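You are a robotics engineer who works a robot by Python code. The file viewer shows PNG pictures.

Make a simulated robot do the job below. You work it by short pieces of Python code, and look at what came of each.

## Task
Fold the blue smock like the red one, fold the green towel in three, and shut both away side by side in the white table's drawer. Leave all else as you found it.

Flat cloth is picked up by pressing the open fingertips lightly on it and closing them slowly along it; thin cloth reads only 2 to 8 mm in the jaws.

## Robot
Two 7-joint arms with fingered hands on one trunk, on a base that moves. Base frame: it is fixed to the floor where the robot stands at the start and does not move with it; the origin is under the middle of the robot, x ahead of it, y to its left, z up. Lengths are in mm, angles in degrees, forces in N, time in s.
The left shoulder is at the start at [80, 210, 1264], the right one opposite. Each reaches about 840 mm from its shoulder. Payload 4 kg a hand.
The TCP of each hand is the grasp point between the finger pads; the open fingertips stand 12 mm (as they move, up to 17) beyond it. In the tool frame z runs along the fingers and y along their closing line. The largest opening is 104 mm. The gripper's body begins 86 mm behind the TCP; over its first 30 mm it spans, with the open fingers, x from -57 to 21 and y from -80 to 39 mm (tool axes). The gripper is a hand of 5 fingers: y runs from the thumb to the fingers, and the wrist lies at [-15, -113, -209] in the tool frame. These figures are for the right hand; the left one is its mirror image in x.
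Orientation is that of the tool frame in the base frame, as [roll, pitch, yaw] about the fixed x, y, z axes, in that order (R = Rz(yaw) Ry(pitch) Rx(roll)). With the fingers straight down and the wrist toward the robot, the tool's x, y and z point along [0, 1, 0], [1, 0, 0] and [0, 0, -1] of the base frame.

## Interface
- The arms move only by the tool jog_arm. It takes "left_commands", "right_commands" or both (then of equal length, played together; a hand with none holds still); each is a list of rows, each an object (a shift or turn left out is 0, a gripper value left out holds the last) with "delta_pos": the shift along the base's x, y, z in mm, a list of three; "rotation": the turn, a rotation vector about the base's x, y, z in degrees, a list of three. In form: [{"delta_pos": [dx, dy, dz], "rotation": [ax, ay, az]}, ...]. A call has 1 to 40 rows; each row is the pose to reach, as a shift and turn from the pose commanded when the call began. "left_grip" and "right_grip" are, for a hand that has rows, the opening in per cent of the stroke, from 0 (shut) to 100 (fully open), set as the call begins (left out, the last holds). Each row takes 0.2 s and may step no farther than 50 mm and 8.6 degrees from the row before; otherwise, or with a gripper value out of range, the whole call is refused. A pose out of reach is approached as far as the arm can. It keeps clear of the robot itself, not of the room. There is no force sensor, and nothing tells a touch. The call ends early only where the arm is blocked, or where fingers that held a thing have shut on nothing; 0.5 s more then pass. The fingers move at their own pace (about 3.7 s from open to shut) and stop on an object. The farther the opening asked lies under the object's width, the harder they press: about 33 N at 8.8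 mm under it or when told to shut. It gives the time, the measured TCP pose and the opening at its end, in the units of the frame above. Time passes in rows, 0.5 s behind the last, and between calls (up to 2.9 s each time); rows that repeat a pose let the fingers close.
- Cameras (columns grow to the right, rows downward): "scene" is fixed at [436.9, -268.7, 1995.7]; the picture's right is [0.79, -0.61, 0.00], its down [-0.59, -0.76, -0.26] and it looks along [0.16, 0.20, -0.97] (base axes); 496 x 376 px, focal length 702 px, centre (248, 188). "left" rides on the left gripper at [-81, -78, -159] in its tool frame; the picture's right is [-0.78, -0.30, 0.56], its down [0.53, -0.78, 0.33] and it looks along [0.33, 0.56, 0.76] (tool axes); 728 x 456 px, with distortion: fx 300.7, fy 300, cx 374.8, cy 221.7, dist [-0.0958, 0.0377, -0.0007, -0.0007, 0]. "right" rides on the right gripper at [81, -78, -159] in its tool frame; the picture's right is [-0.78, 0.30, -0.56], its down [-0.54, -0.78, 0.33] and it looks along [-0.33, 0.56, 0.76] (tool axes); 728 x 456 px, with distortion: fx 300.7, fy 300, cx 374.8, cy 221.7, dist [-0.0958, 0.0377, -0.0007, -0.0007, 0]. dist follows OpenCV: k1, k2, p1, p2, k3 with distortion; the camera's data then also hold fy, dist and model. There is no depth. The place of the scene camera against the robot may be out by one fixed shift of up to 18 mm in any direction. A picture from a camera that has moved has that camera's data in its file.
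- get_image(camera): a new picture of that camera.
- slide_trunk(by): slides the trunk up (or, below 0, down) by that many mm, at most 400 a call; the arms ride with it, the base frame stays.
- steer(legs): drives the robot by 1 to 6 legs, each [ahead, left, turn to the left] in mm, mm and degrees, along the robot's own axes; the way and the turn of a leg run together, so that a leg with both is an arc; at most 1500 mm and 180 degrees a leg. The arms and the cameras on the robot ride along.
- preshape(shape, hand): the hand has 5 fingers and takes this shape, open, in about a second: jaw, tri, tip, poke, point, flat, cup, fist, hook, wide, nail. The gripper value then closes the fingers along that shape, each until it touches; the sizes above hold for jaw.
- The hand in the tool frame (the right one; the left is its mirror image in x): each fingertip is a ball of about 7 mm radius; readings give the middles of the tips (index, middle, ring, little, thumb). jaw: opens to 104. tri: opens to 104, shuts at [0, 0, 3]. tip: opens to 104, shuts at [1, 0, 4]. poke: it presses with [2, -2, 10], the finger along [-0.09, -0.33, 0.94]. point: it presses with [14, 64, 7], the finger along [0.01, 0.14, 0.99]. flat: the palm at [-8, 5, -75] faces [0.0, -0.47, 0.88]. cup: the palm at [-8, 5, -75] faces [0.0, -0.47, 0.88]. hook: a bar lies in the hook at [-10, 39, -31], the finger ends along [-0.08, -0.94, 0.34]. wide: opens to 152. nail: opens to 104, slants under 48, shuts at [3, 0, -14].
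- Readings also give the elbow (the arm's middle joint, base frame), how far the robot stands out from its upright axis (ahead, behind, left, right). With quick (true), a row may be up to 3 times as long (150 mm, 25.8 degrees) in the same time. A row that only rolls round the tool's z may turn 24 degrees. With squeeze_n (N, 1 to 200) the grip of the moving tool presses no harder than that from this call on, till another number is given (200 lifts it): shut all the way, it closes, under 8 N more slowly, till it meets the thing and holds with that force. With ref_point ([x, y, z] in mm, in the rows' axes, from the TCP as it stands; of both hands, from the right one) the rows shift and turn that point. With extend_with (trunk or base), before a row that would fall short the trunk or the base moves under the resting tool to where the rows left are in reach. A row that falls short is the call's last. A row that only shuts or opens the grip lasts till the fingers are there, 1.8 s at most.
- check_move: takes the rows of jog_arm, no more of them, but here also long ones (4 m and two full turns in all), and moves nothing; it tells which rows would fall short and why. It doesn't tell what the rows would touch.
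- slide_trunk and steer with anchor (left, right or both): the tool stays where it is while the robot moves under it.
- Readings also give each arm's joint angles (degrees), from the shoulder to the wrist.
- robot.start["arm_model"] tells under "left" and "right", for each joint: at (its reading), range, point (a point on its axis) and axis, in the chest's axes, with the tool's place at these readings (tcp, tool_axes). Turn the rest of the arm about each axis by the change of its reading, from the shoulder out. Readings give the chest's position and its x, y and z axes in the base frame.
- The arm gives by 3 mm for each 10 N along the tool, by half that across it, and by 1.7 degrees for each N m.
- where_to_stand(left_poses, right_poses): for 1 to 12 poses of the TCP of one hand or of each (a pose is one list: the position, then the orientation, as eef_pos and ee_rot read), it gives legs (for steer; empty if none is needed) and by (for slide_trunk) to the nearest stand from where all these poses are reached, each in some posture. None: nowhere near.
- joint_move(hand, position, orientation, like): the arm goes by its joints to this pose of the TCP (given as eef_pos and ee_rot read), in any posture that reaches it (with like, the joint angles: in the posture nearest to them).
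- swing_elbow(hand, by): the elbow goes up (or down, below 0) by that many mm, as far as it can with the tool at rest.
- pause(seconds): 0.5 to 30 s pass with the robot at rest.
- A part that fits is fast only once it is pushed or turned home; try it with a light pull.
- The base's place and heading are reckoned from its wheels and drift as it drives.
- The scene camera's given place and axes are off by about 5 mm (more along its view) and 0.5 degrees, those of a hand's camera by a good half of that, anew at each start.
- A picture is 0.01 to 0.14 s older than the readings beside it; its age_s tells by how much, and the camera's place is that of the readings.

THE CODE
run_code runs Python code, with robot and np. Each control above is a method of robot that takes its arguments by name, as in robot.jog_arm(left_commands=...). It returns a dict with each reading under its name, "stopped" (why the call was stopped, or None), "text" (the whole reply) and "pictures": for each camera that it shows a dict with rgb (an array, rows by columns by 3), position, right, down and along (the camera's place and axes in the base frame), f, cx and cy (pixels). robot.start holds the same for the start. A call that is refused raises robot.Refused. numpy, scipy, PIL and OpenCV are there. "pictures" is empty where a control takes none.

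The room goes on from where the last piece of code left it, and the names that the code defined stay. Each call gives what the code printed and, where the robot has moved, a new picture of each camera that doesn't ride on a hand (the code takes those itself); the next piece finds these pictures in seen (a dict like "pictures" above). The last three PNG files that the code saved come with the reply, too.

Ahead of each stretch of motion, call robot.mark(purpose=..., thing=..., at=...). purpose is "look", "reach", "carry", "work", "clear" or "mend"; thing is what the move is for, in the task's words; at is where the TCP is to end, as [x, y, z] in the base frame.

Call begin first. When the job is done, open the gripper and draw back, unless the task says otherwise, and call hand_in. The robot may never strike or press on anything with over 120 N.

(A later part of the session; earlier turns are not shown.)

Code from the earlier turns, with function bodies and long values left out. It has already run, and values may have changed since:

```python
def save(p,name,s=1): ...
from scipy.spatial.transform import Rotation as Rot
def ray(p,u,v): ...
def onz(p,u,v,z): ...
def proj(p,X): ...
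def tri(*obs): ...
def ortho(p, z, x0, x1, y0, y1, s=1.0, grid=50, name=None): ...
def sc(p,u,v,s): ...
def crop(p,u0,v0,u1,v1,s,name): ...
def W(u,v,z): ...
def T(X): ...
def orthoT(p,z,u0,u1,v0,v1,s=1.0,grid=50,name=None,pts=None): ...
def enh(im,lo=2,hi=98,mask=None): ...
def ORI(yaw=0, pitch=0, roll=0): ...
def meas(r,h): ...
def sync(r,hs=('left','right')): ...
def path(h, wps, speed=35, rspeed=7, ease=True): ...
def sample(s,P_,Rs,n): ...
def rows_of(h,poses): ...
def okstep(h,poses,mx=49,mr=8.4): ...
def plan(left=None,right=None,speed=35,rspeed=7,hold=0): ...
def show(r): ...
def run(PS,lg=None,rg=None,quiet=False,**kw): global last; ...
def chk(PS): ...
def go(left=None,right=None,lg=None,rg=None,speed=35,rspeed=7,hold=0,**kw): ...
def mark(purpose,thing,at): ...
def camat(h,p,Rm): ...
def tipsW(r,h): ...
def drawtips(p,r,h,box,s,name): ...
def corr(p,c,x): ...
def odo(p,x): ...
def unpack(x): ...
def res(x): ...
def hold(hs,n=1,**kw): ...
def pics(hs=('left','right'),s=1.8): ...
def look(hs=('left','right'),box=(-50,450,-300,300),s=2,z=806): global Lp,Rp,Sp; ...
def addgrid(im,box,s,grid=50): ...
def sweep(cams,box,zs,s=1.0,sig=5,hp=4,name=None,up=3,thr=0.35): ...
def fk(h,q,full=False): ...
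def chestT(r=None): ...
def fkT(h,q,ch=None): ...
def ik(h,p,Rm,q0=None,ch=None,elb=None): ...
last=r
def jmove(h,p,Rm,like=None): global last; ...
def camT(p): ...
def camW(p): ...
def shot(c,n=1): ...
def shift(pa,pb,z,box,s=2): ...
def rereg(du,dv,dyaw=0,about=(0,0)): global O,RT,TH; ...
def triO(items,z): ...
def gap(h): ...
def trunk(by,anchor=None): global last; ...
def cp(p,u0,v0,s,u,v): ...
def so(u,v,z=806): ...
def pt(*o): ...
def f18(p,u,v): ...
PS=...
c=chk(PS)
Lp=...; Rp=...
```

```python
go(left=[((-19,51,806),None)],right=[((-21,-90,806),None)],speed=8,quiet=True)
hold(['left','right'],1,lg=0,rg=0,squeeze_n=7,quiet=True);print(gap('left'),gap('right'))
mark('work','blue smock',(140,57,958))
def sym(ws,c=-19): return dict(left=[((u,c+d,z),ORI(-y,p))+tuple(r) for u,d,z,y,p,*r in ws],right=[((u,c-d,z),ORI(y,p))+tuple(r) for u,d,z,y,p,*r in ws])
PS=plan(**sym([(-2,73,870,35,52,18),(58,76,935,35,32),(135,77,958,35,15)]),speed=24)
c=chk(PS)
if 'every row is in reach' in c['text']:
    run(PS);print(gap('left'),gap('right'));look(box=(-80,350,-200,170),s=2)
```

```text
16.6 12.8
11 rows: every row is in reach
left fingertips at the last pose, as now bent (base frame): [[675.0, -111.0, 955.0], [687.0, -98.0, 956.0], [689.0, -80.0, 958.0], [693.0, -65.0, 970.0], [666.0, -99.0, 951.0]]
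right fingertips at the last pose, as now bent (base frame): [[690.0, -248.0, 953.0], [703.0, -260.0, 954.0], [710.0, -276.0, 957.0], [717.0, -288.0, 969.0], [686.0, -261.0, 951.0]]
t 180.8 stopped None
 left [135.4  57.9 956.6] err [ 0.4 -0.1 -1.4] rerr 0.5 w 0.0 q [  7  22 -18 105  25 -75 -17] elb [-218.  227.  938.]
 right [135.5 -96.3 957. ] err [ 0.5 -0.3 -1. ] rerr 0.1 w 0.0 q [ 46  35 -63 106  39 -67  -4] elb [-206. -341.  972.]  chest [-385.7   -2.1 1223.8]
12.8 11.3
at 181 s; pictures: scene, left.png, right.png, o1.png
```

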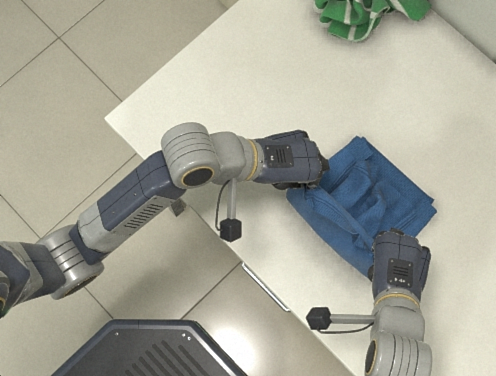

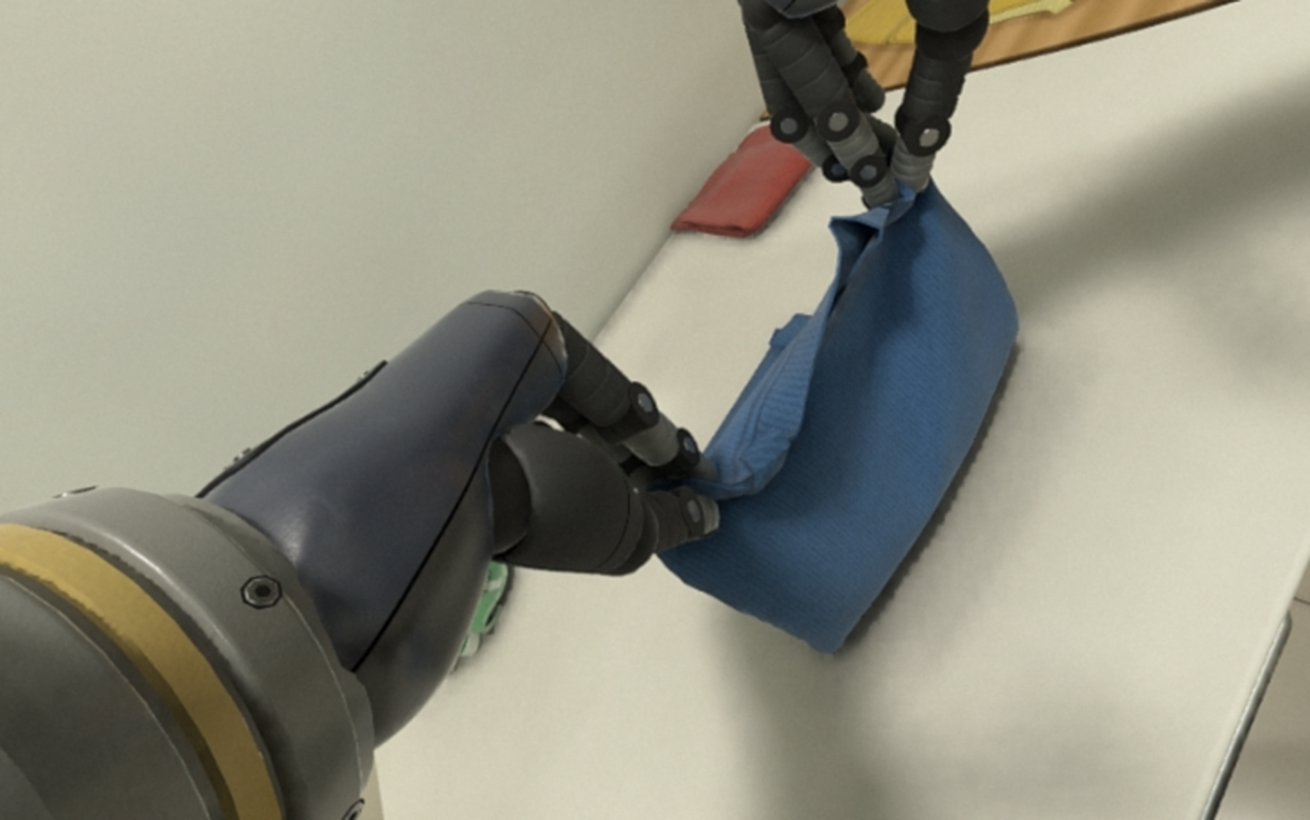

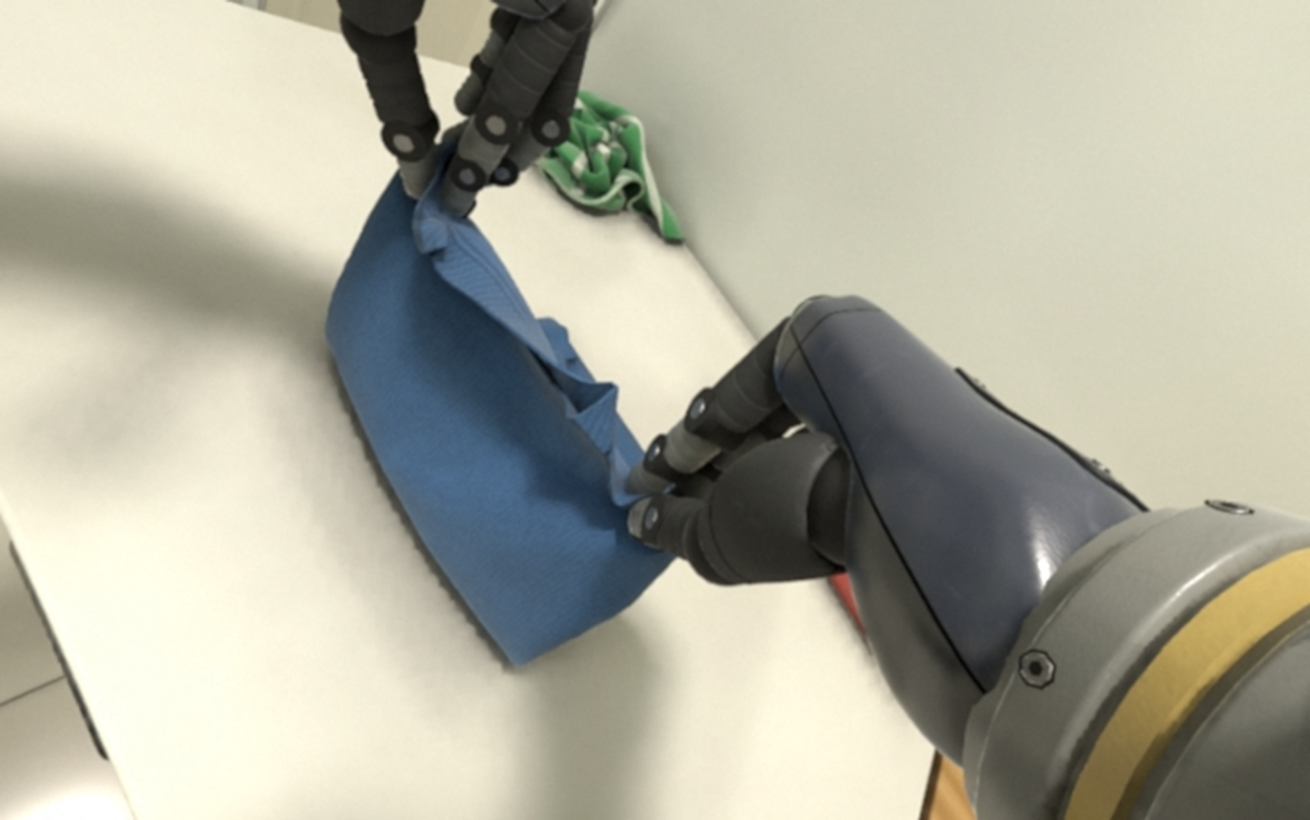

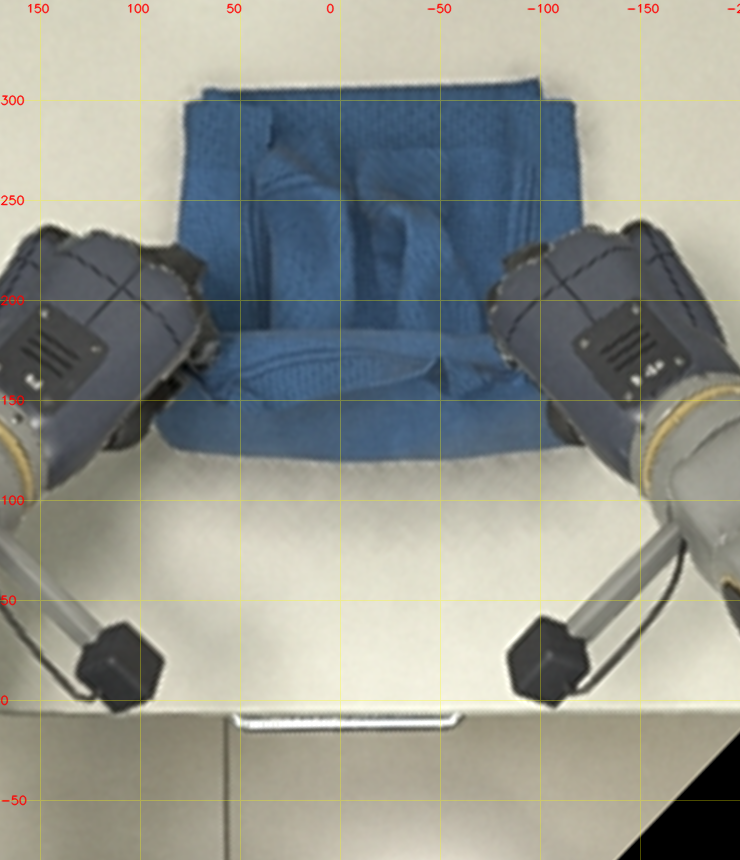

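```python
mark('work','blue smock',(277,57,840))
PS=plan(**sym([(212,77,932,38,0),(260,77,885,40,-10),(277,77,841,40,-12,12)]),speed=22)
c=chk(PS)
if 'every row is in reach' in c['text']:
    run(PS);print(gap('left'),gap('right'));look(box=(50,380,-200,170),s=2.6,z=825)
```

```text
11 rows: every row is in reach
left fingertips at the last pose, as now bent (base frame): [[813.0, -96.0, 836.0], [824.0, -81.0, 836.0], [830.0, -66.0, 841.0], [842.0, -55.0, 853.0], [807.0, -83.0, 839.0]]
right fingertips at the last pose, as now bent (base frame): [[829.0, -235.0, 835.0], [842.0, -246.0, 835.0], [852.0, -260.0, 840.0], [865.0, -267.0, 852.0], [826.0, -248.0, 838.0]]
t 184.1 stopped None
 left [276.8  57.5 841.2] err [-0.2 -0.5  0.2] rerr 0.1 w 0.0 q [ -5  60 -20  30  28 -66 -28] elb [ -59.  194. 1058.]
 right [277.1 -96.2 839.8] err [ 0.1 -0.2 -1.2] rerr 0.1 w 0.0 q [  8  64 -55  33  57 -62 -24] elb [ -47. -263. 1082.]  chest [-383.9   -2.  1223.8]
13.0 11.4
at 187 s; pictures: scene, left.png, right.png, o1.png
```

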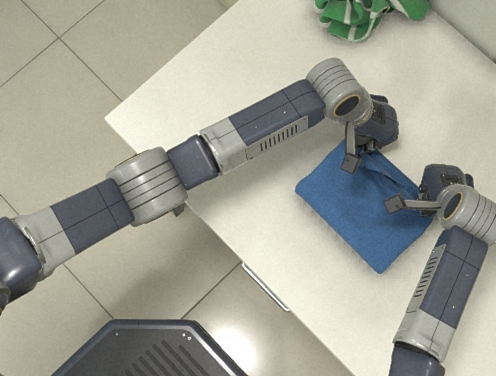

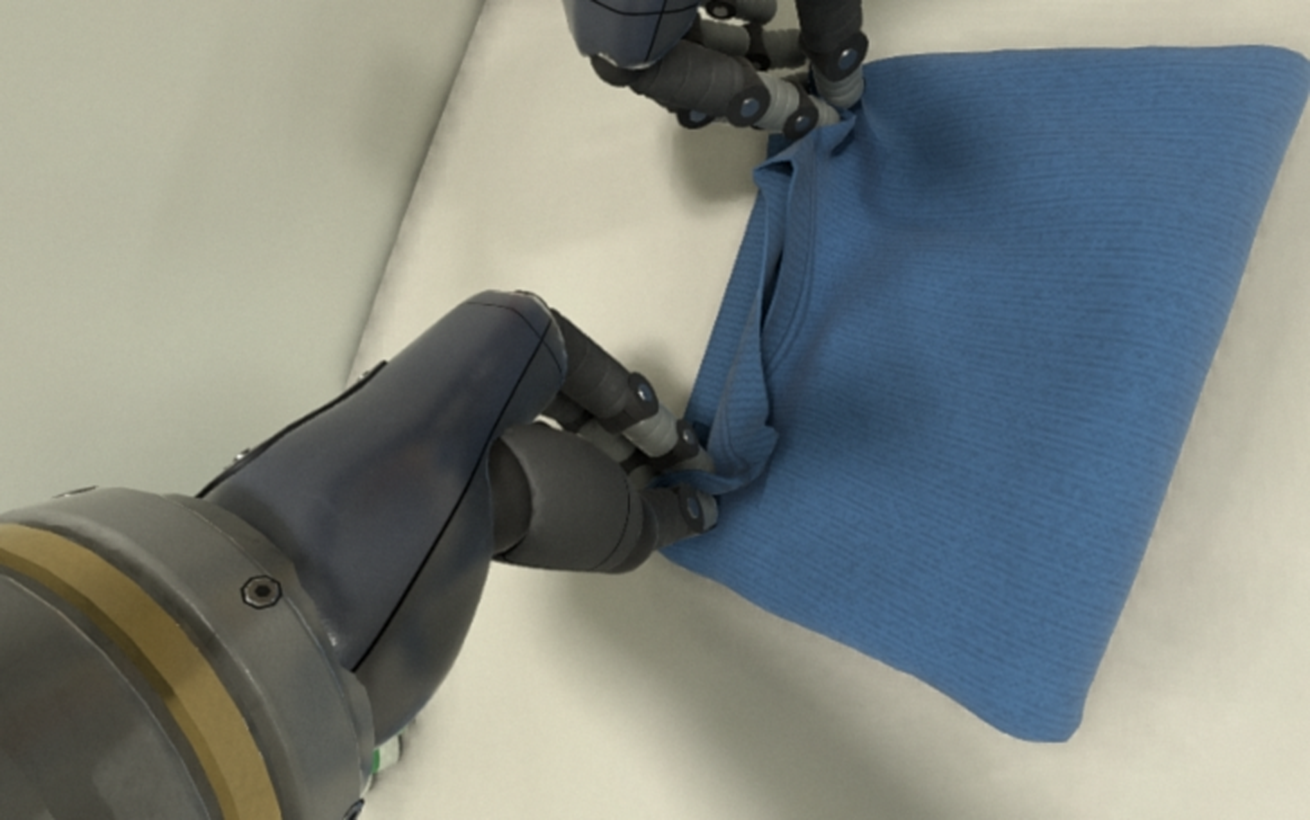

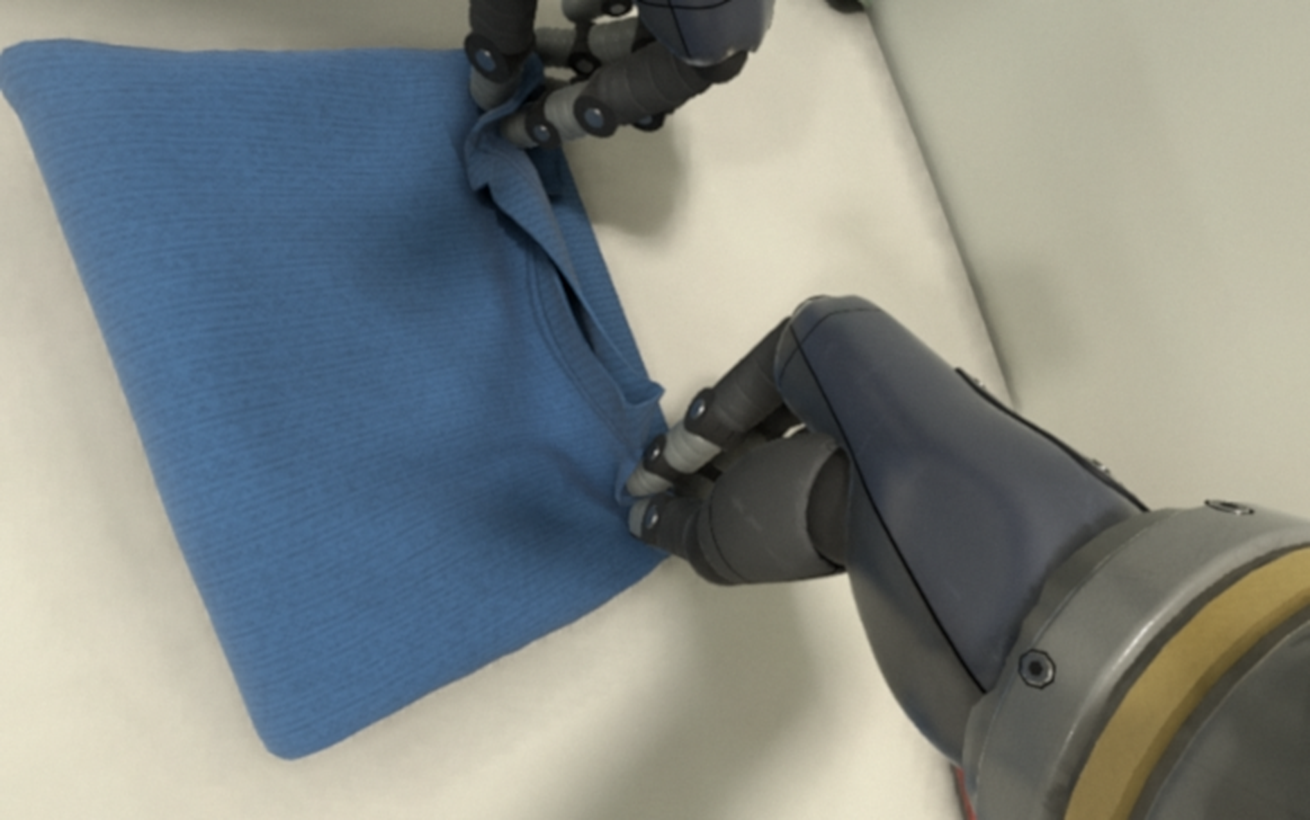

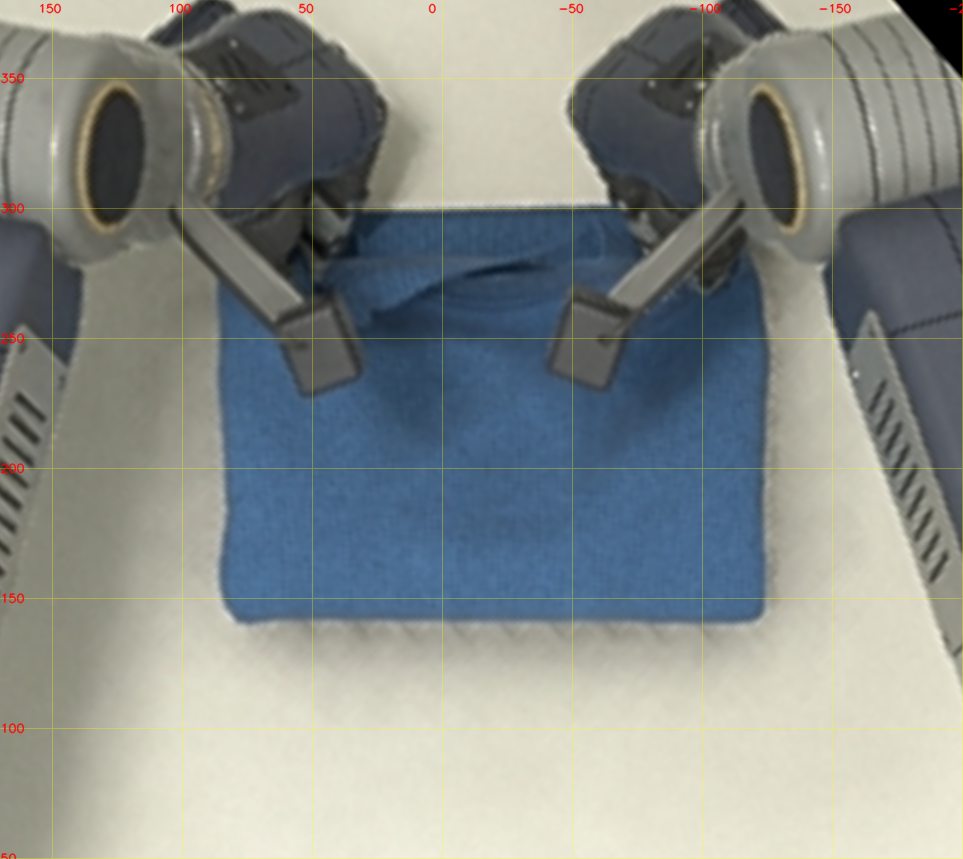

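```python
mark('clear','blue smock',(230,110,900))
PS=plan(**sym([(283,75,837,38,-8,3),(312,66,834,32,2,7),(308,72,880,32,4,16),(215,135,905,40,5)]),speed=30)
c=chk(PS)
if 'every row is in reach' in c['text']:
    run(PS,lg=22,rg=22);look(box=(50,380,-200,170),s=2.6,z=825)
```

```text
14 rows: every row is in reach
left fingertips at the last pose, as now bent (base frame): [[748.0, -46.0, 901.0], [758.0, -31.0, 902.0], [762.0, -15.0, 905.0], [771.0, -2.0, 917.0], [741.0, -34.0, 901.0]]
right fingertips at the last pose, as now bent (base frame): [[775.0, -298.0, 900.0], [787.0, -310.0, 900.0], [796.0, -324.0, 904.0], [807.0, -333.0, 916.0], [772.0, -311.0, 900.0]]
t 190.3 stopped None
 left [214.9 115.8 904.4] err [-0.1 -0.2 -0.6] rerr 0.5 w 23.4 q [ 12  37 -18  77  33 -76 -31] elb [-149.  249.  973.]
 right [ 215.5 -153.9  904.1] err [ 0.5  0.1 -0.9] rerr 0.4 w 23.2 q [ 38  49 -57  76  56 -65 -22] elb [-145. -359. 1019.]  chest [-384.    -2.  1223.9]
at 190 s; pictures: scene, left.png, right.png, o1.png
```

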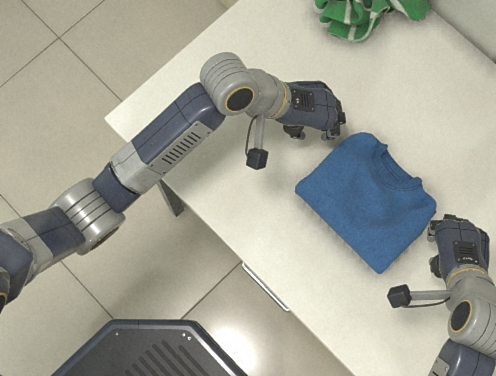

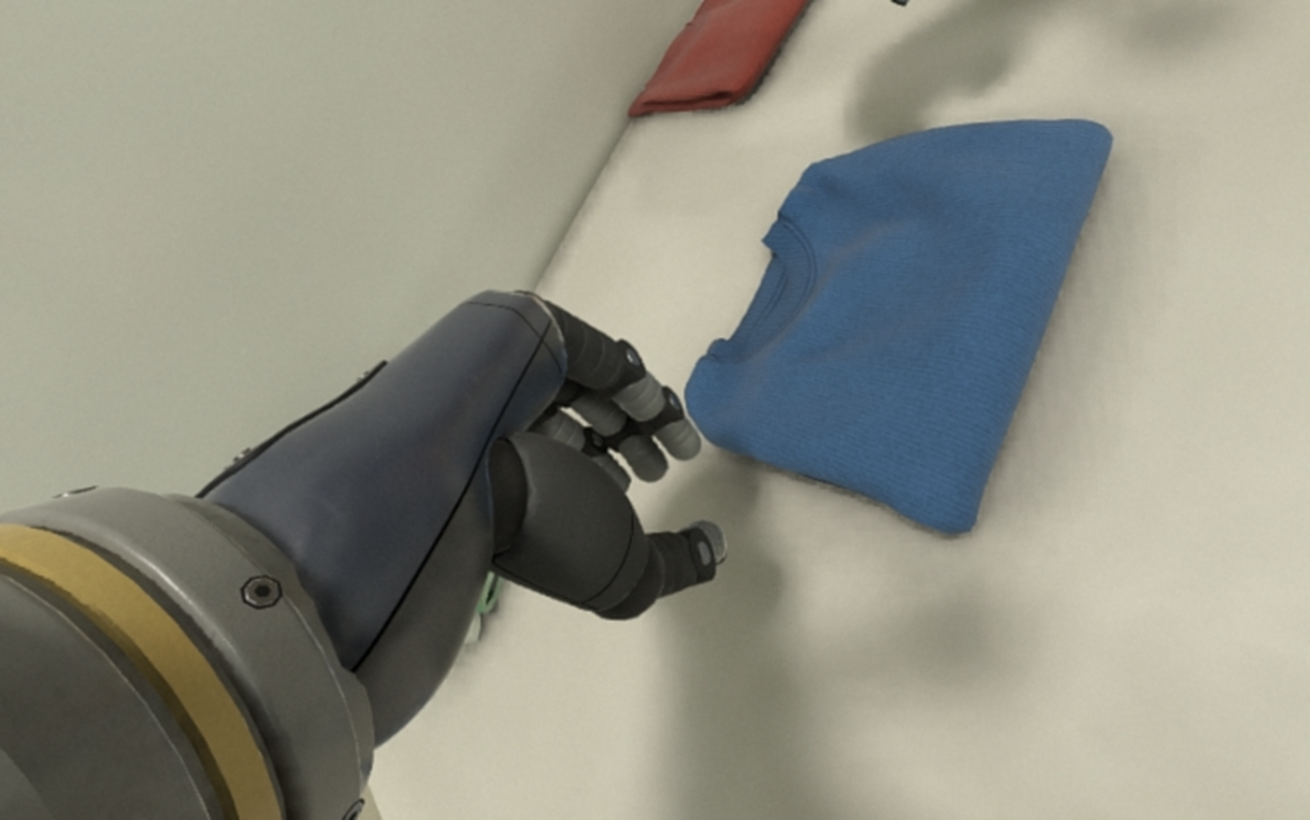

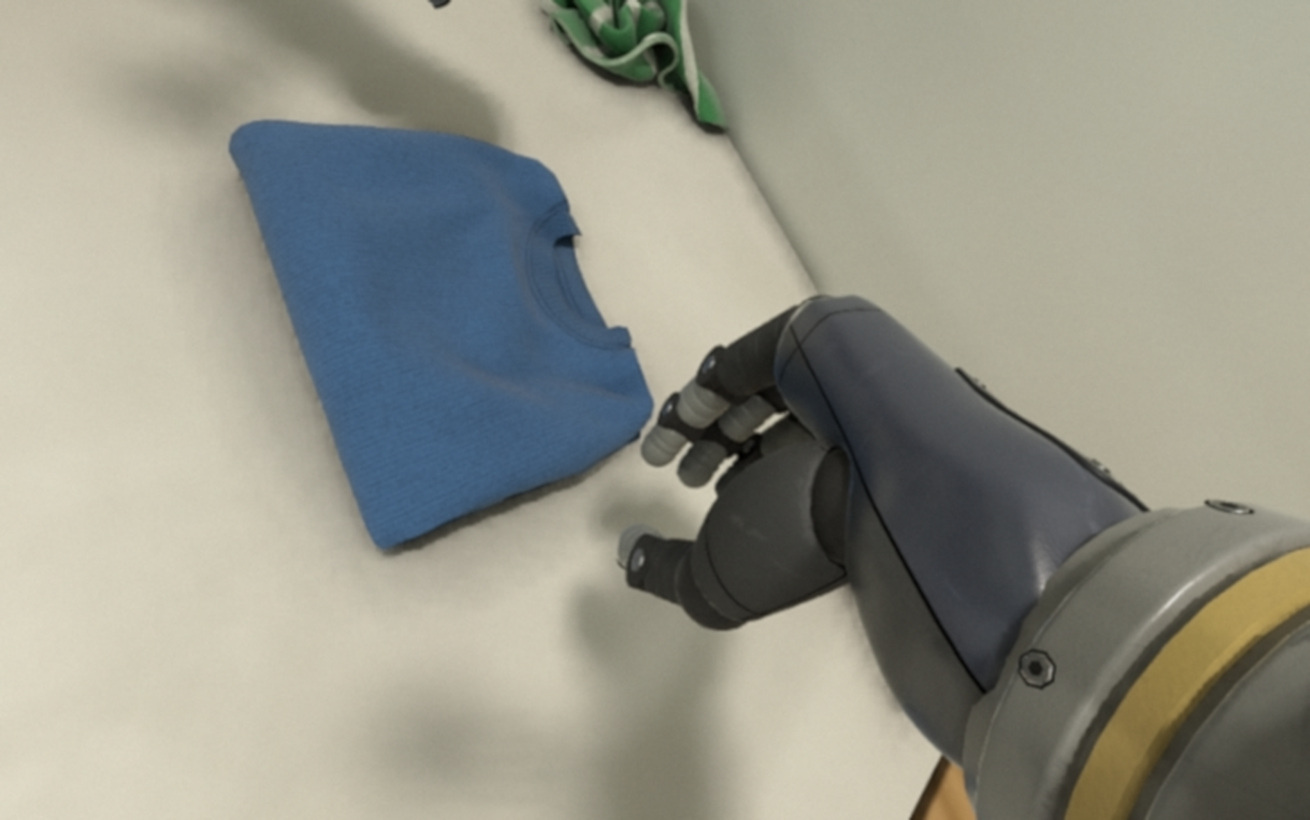

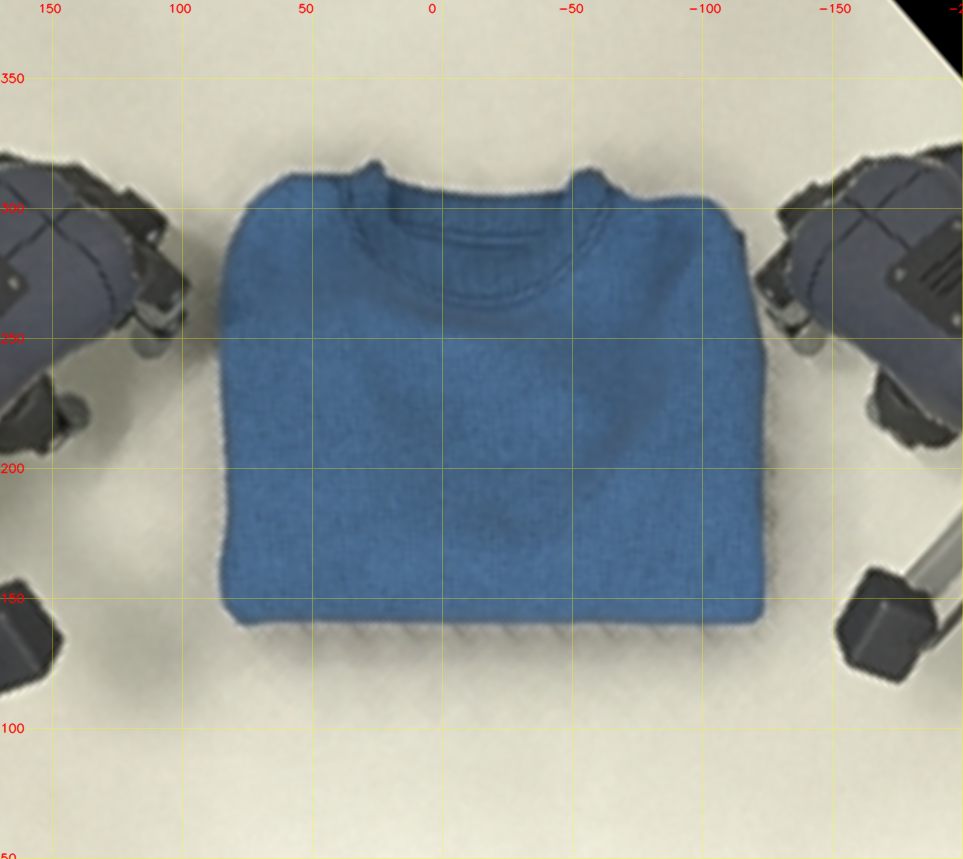

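```python
Lp=shot('left',6);Rp=shot('right',6);Sp=shot('scene',10)
print('corners')
pt(f18(Lp,968,530),so(142,80,825),f18(Rp,236,128));pt(f18(Lp,1108,128),so(142,-122,825),f18(Rp,385,546))
pt(f18(Lp,716,340),so(318,25,825),f18(Rp,580,233));pt(f18(Lp,763,240),so(315,-57,825),f18(Rp,627,328))
pt(f18(Lp,808,295),so(264,-15,825),f18(Rp,540,300))
Z,C=sweep([Lp,Rp,Sp],(120,335,-140,100),np.arange(798,860,1.),name='h.png',up=3,sig=5)
crop(Lp,340,0,460,75,9,'c1.png')
```

```text
corners
[143.3  80.8 823.6] [1.2, 1.1, 2.1]
[ 145.2 -122.9  817.9] [1.4, 1.7, 0.6]
[319.8  24.  814. ] [2.5, 2.9, 0.7]
[317.2 -53.1 817.1] [1.1, 3.8, 2.9]
[269.6 -17.5 810.7] [1.4, 3.4, 2.3]
at 190 s; pictures: h.png, c1.png
```

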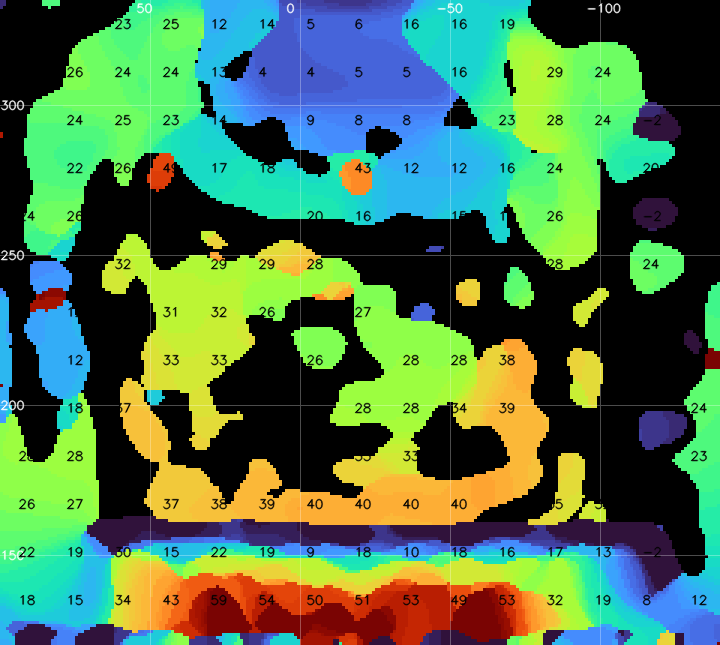

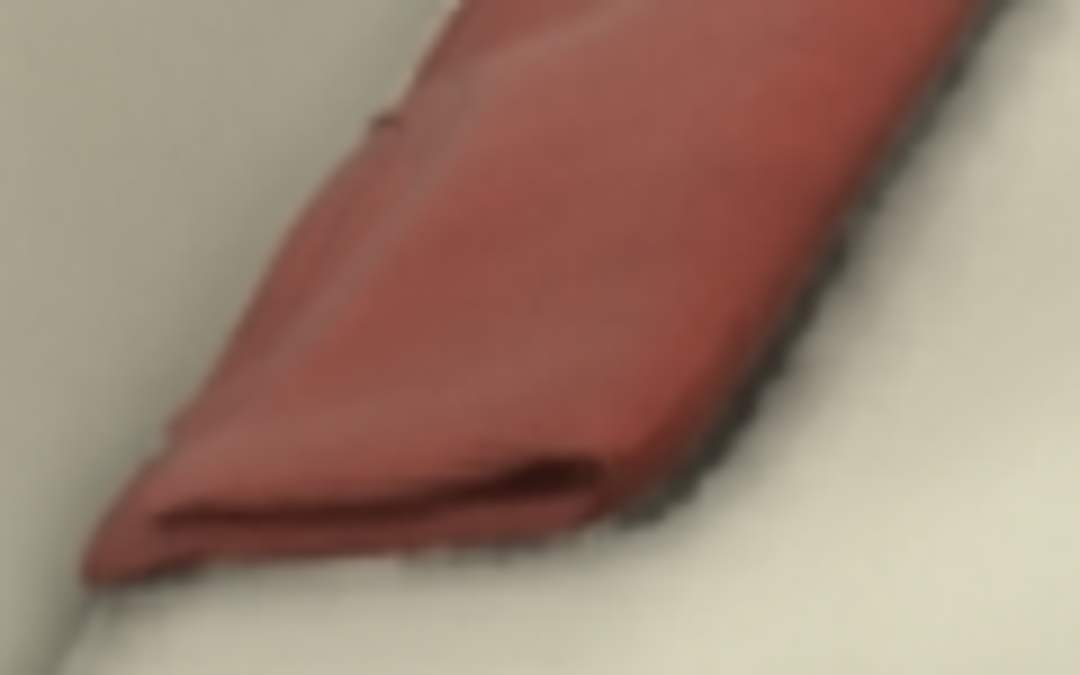

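```python
mark('mend','blue smock',(291,57,824))
PS=plan(left=[((288,60,925),ORI(-60,2,6))],right=[((284,-94,927),ORI(60,2,-6))],speed=25)
c=chk(PS)
if 'every row is in reach' in c['text']:
    run(PS,lg=42,rg=42,quiet=True); trunk(-70); sync(last)
    PS=plan(left=[((291,57,824),ORI(-60,2,6))],right=[((286,-92,825),ORI(60,2,-6))],speed=9)
    c=chk(PS)
    if 'every row is in reach' in c['text']: run(PS)
    Lp=shot('left',1);Rp=shot('right',1);crop(Lp,280,130,560,370,3.5,'c1.png');crop(Rp,180,130,460,370,3.5,'c2.png')
```

```text
4 rows: every row is in reach
left fingertips at the last pose, as now bent (base frame): [[832.0, -104.0, 921.0], [846.0, -94.0, 923.0], [858.0, -84.0, 929.0], [871.0, -77.0, 943.0], [814.0, -69.0, 921.0]]
right fingertips at the last pose, as now bent (base frame): [[841.0, -219.0, 922.0], [856.0, -225.0, 924.0], [871.0, -232.0, 930.0], [885.0, -236.0, 943.0], [831.0, -256.0, 923.0]]
t 193.0 stopped None
 left [287.2  59.5 856.5] err [-0.8 -0.5  1.5] rerr 0.3 w 43.2 q [  2  58 -20  47  43 -72 -51] elb [-65. 228. 980.]
 right [283.9 -94.7 857. ] err [-0.1 -0.7  0. ] rerr 0.2 w 43.2 q [ 18  65 -54  49  70 -64 -46] elb [ -59. -310. 1016.]  chest [-384.2   -2.  1154.2]
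4 rows: every row is in reach
left fingertips at the last pose, as now bent (base frame): [[842.0, -114.0, 819.0], [856.0, -104.0, 821.0], [868.0, -95.0, 827.0], [881.0, -87.0, 840.0], [812.0, -63.0, 819.0]]
right fingertips at the last pose, as now bent (base frame): [[847.0, -207.0, 821.0], [862.0, -213.0, 822.0], [878.0, -219.0, 828.0], [890.0, -224.0, 842.0], [828.0, -263.0, 820.0]]
t 194.2 stopped None
 left [291.   57.2 822.7] err [-0.   0.2 -1.3] rerr 0.3 w 43.2 q [  2  57 -20  42  44 -67 -54] elb [-69. 223. 975.]
 right [286.4 -91.4 824.6] err [ 0.4  0.6 -0.4] rerr 0.5 w 43.2 q [ 17  62 -54  45  70 -61 -49] elb [ -62. -300. 1005.]  chest [-384.1   -2.  1154.2]
at 194 s; pictures: scene, c1.png, c2.png
```

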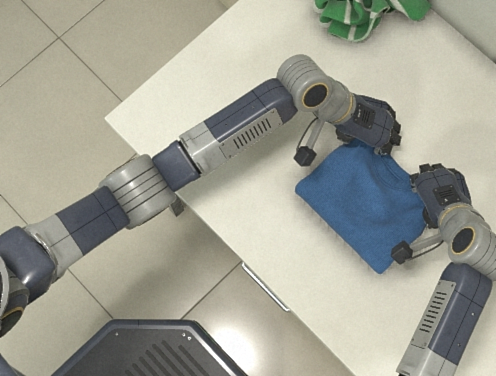

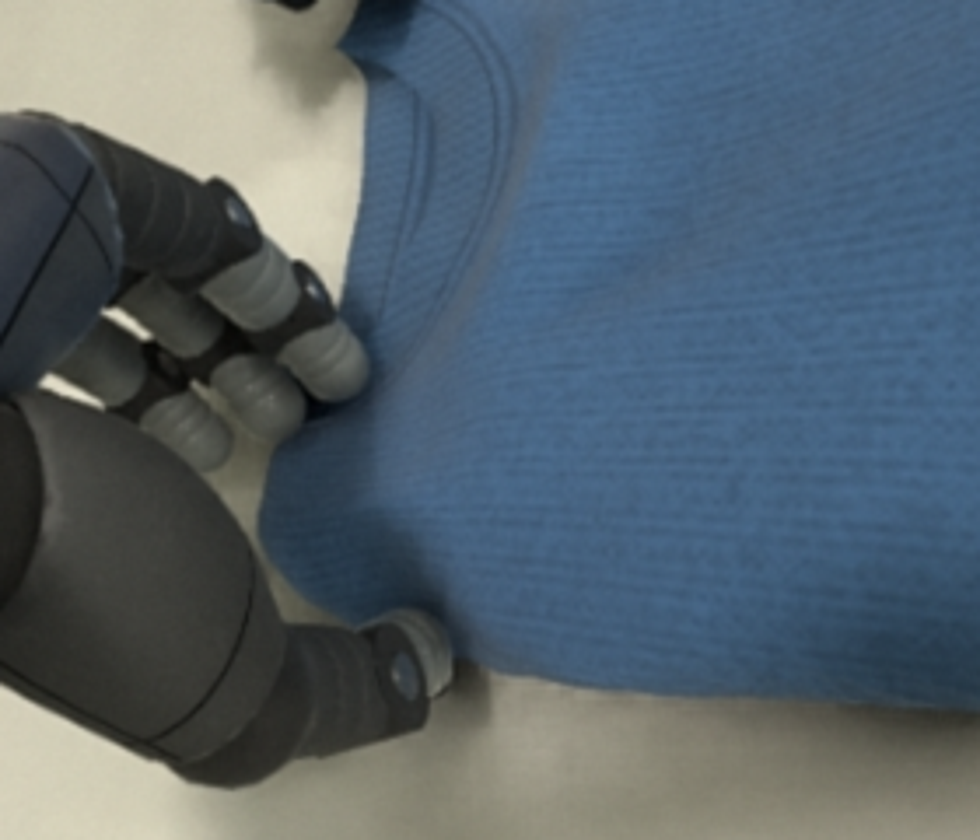

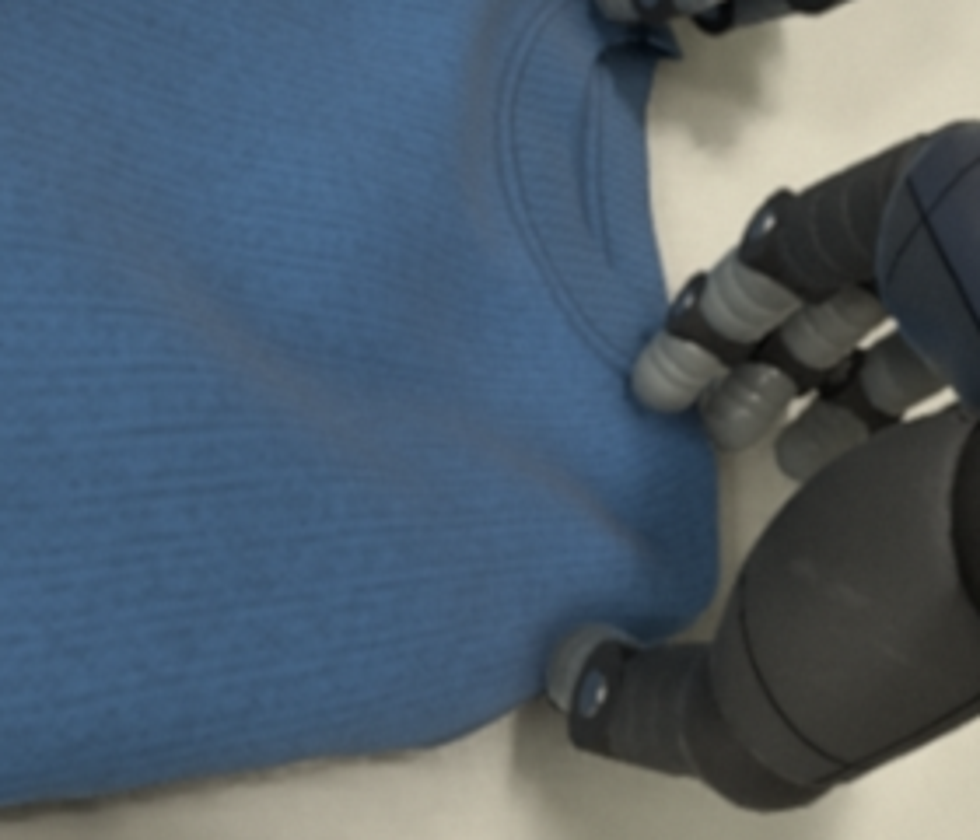

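```python
hold(['left','right'],1,lg=0,rg=0,squeeze_n=7,quiet=True);print(gap('left'),gap('right'))
mark('mend','blue smock',(190,57,945))
PS=plan(left=[((275,57,875),ORI(-60,5,6),16),((190,57,950),ORI(-55,10,0))],right=[((272,-93,875),ORI(60,5,-6),16),((188,-94,950),ORI(55,10,0))],speed=24)
run(PS);print(gap('left'),gap('right'));look(box=(-50,380,-200,170),s=2,z=815)
```

```text
15.4 8.7
t 199.2 stopped None
 left [190.3  57.6 947.9] err [ 0.3  0.6 -2.1] rerr 0.1 w 0.0 q [  8  47 -16  83  45 -90 -32] elb [-105.  242.  937.]
 right [188.4 -94.  948.9] err [ 0.4  0.  -1.1] rerr 0.6 w 0.0 q [ 33  58 -52  84  68 -75 -24] elb [-107. -361.  987.]  chest [-384.2   -2.1 1154. ]
15.0 8.4
at 200 s; pictures: scene, left.png, right.png, o1.png
```

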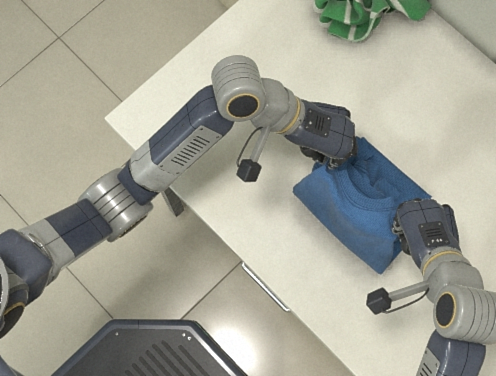

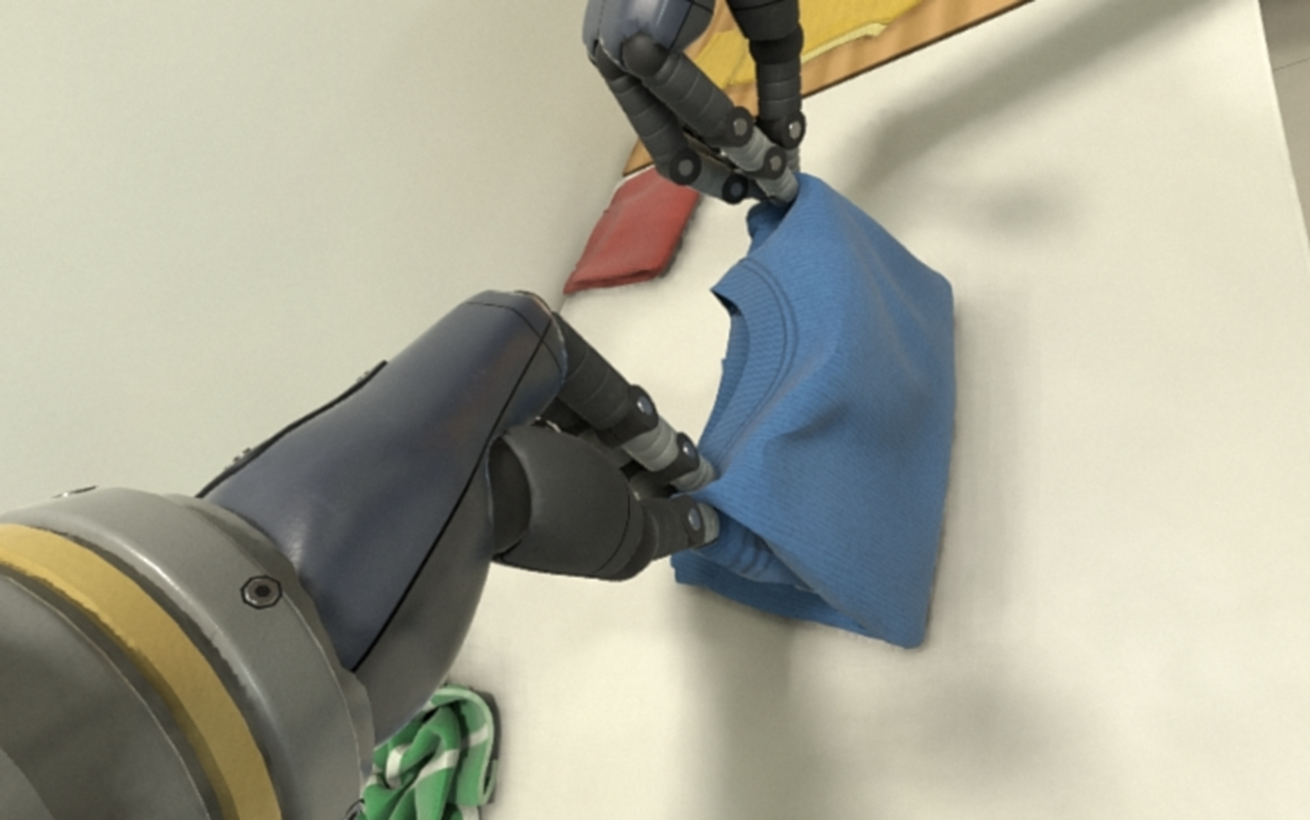

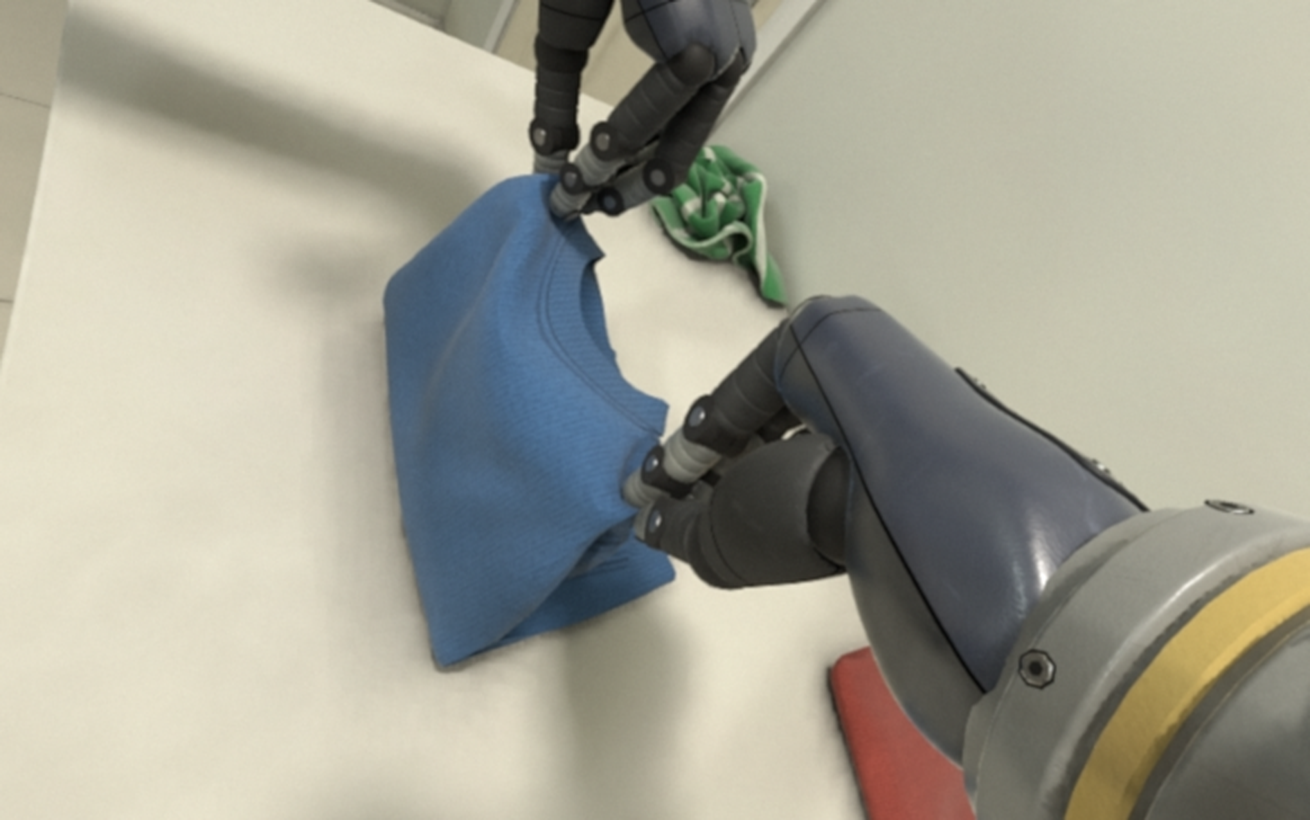

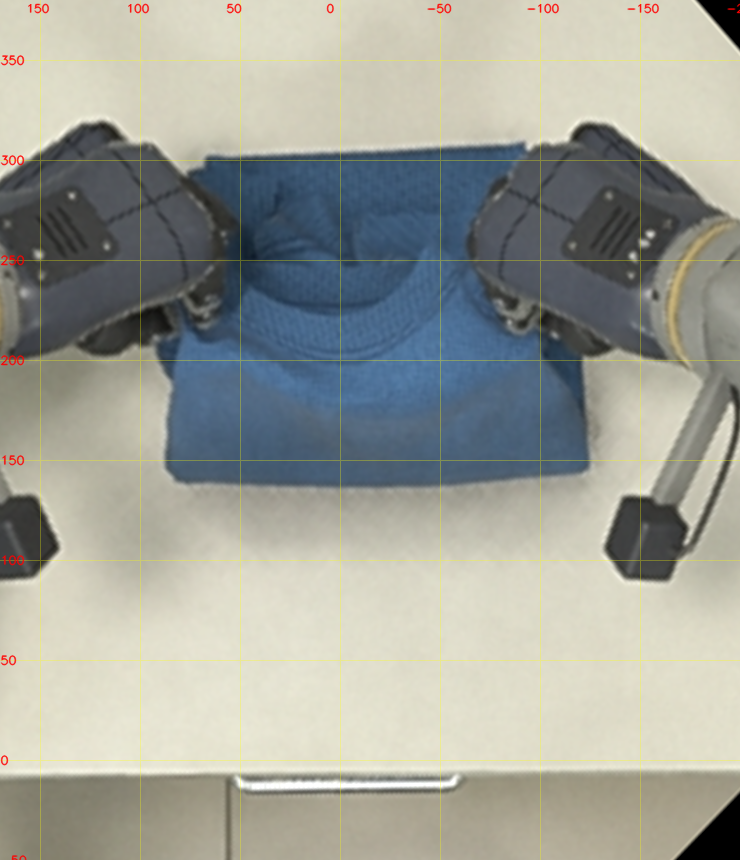

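```python
def RY(a): return Rot.from_euler('y',-a,degrees=True).as_matrix()
mark('mend','blue smock',(-30,57,822))
ws=[(115,948,18),(35,895,45),(-15,845,68),(-32,822,78)]
PS=plan(left=[((u,57,z),RY(a)@ORI(-52,8)) for u,z,a in ws],right=[((u,-95,z),RY(a)@ORI(52,8)) for u,z,a in ws],speed=24)
c=chk(PS)
if 'every row is in reach' in c['text']:
    run(PS);print(gap('left'),gap('right'));look(box=(-90,350,-200,170),s=2,z=810)
```

```text
12 rows: every row is in reach
left fingertips at the last pose, as now bent (base frame): [[512.0, -127.0, 818.0], [515.0, -118.0, 831.0], [511.0, -104.0, 842.0], [501.0, -96.0, 857.0], [512.0, -111.0, 813.0]]
right fingertips at the last pose, as now bent (base frame): [[526.0, -267.0, 816.0], [530.0, -277.0, 830.0], [532.0, -288.0, 843.0], [521.0, -299.0, 857.0], [529.0, -279.0, 818.0]]
t 206.1 stopped None
 left [-31.7  57.1 820.8] err [ 0.3  0.1 -1.2] rerr 0.2 w 0.0 q [-71 -39  13  95  34  52 -75] elb [-380.  398.  932.]
 right [-32.8 -94.6 821.7] err [-0.8  0.4 -0.3] rerr 0.4 w 0.0 q [-78 -45  15  96  41  58 -75] elb [-360. -432.  956.]  chest [-387.5   -1.9 1153.8]
15.4 7.1
at 206 s; pictures: scene, left.png, right.png, o1.png
```

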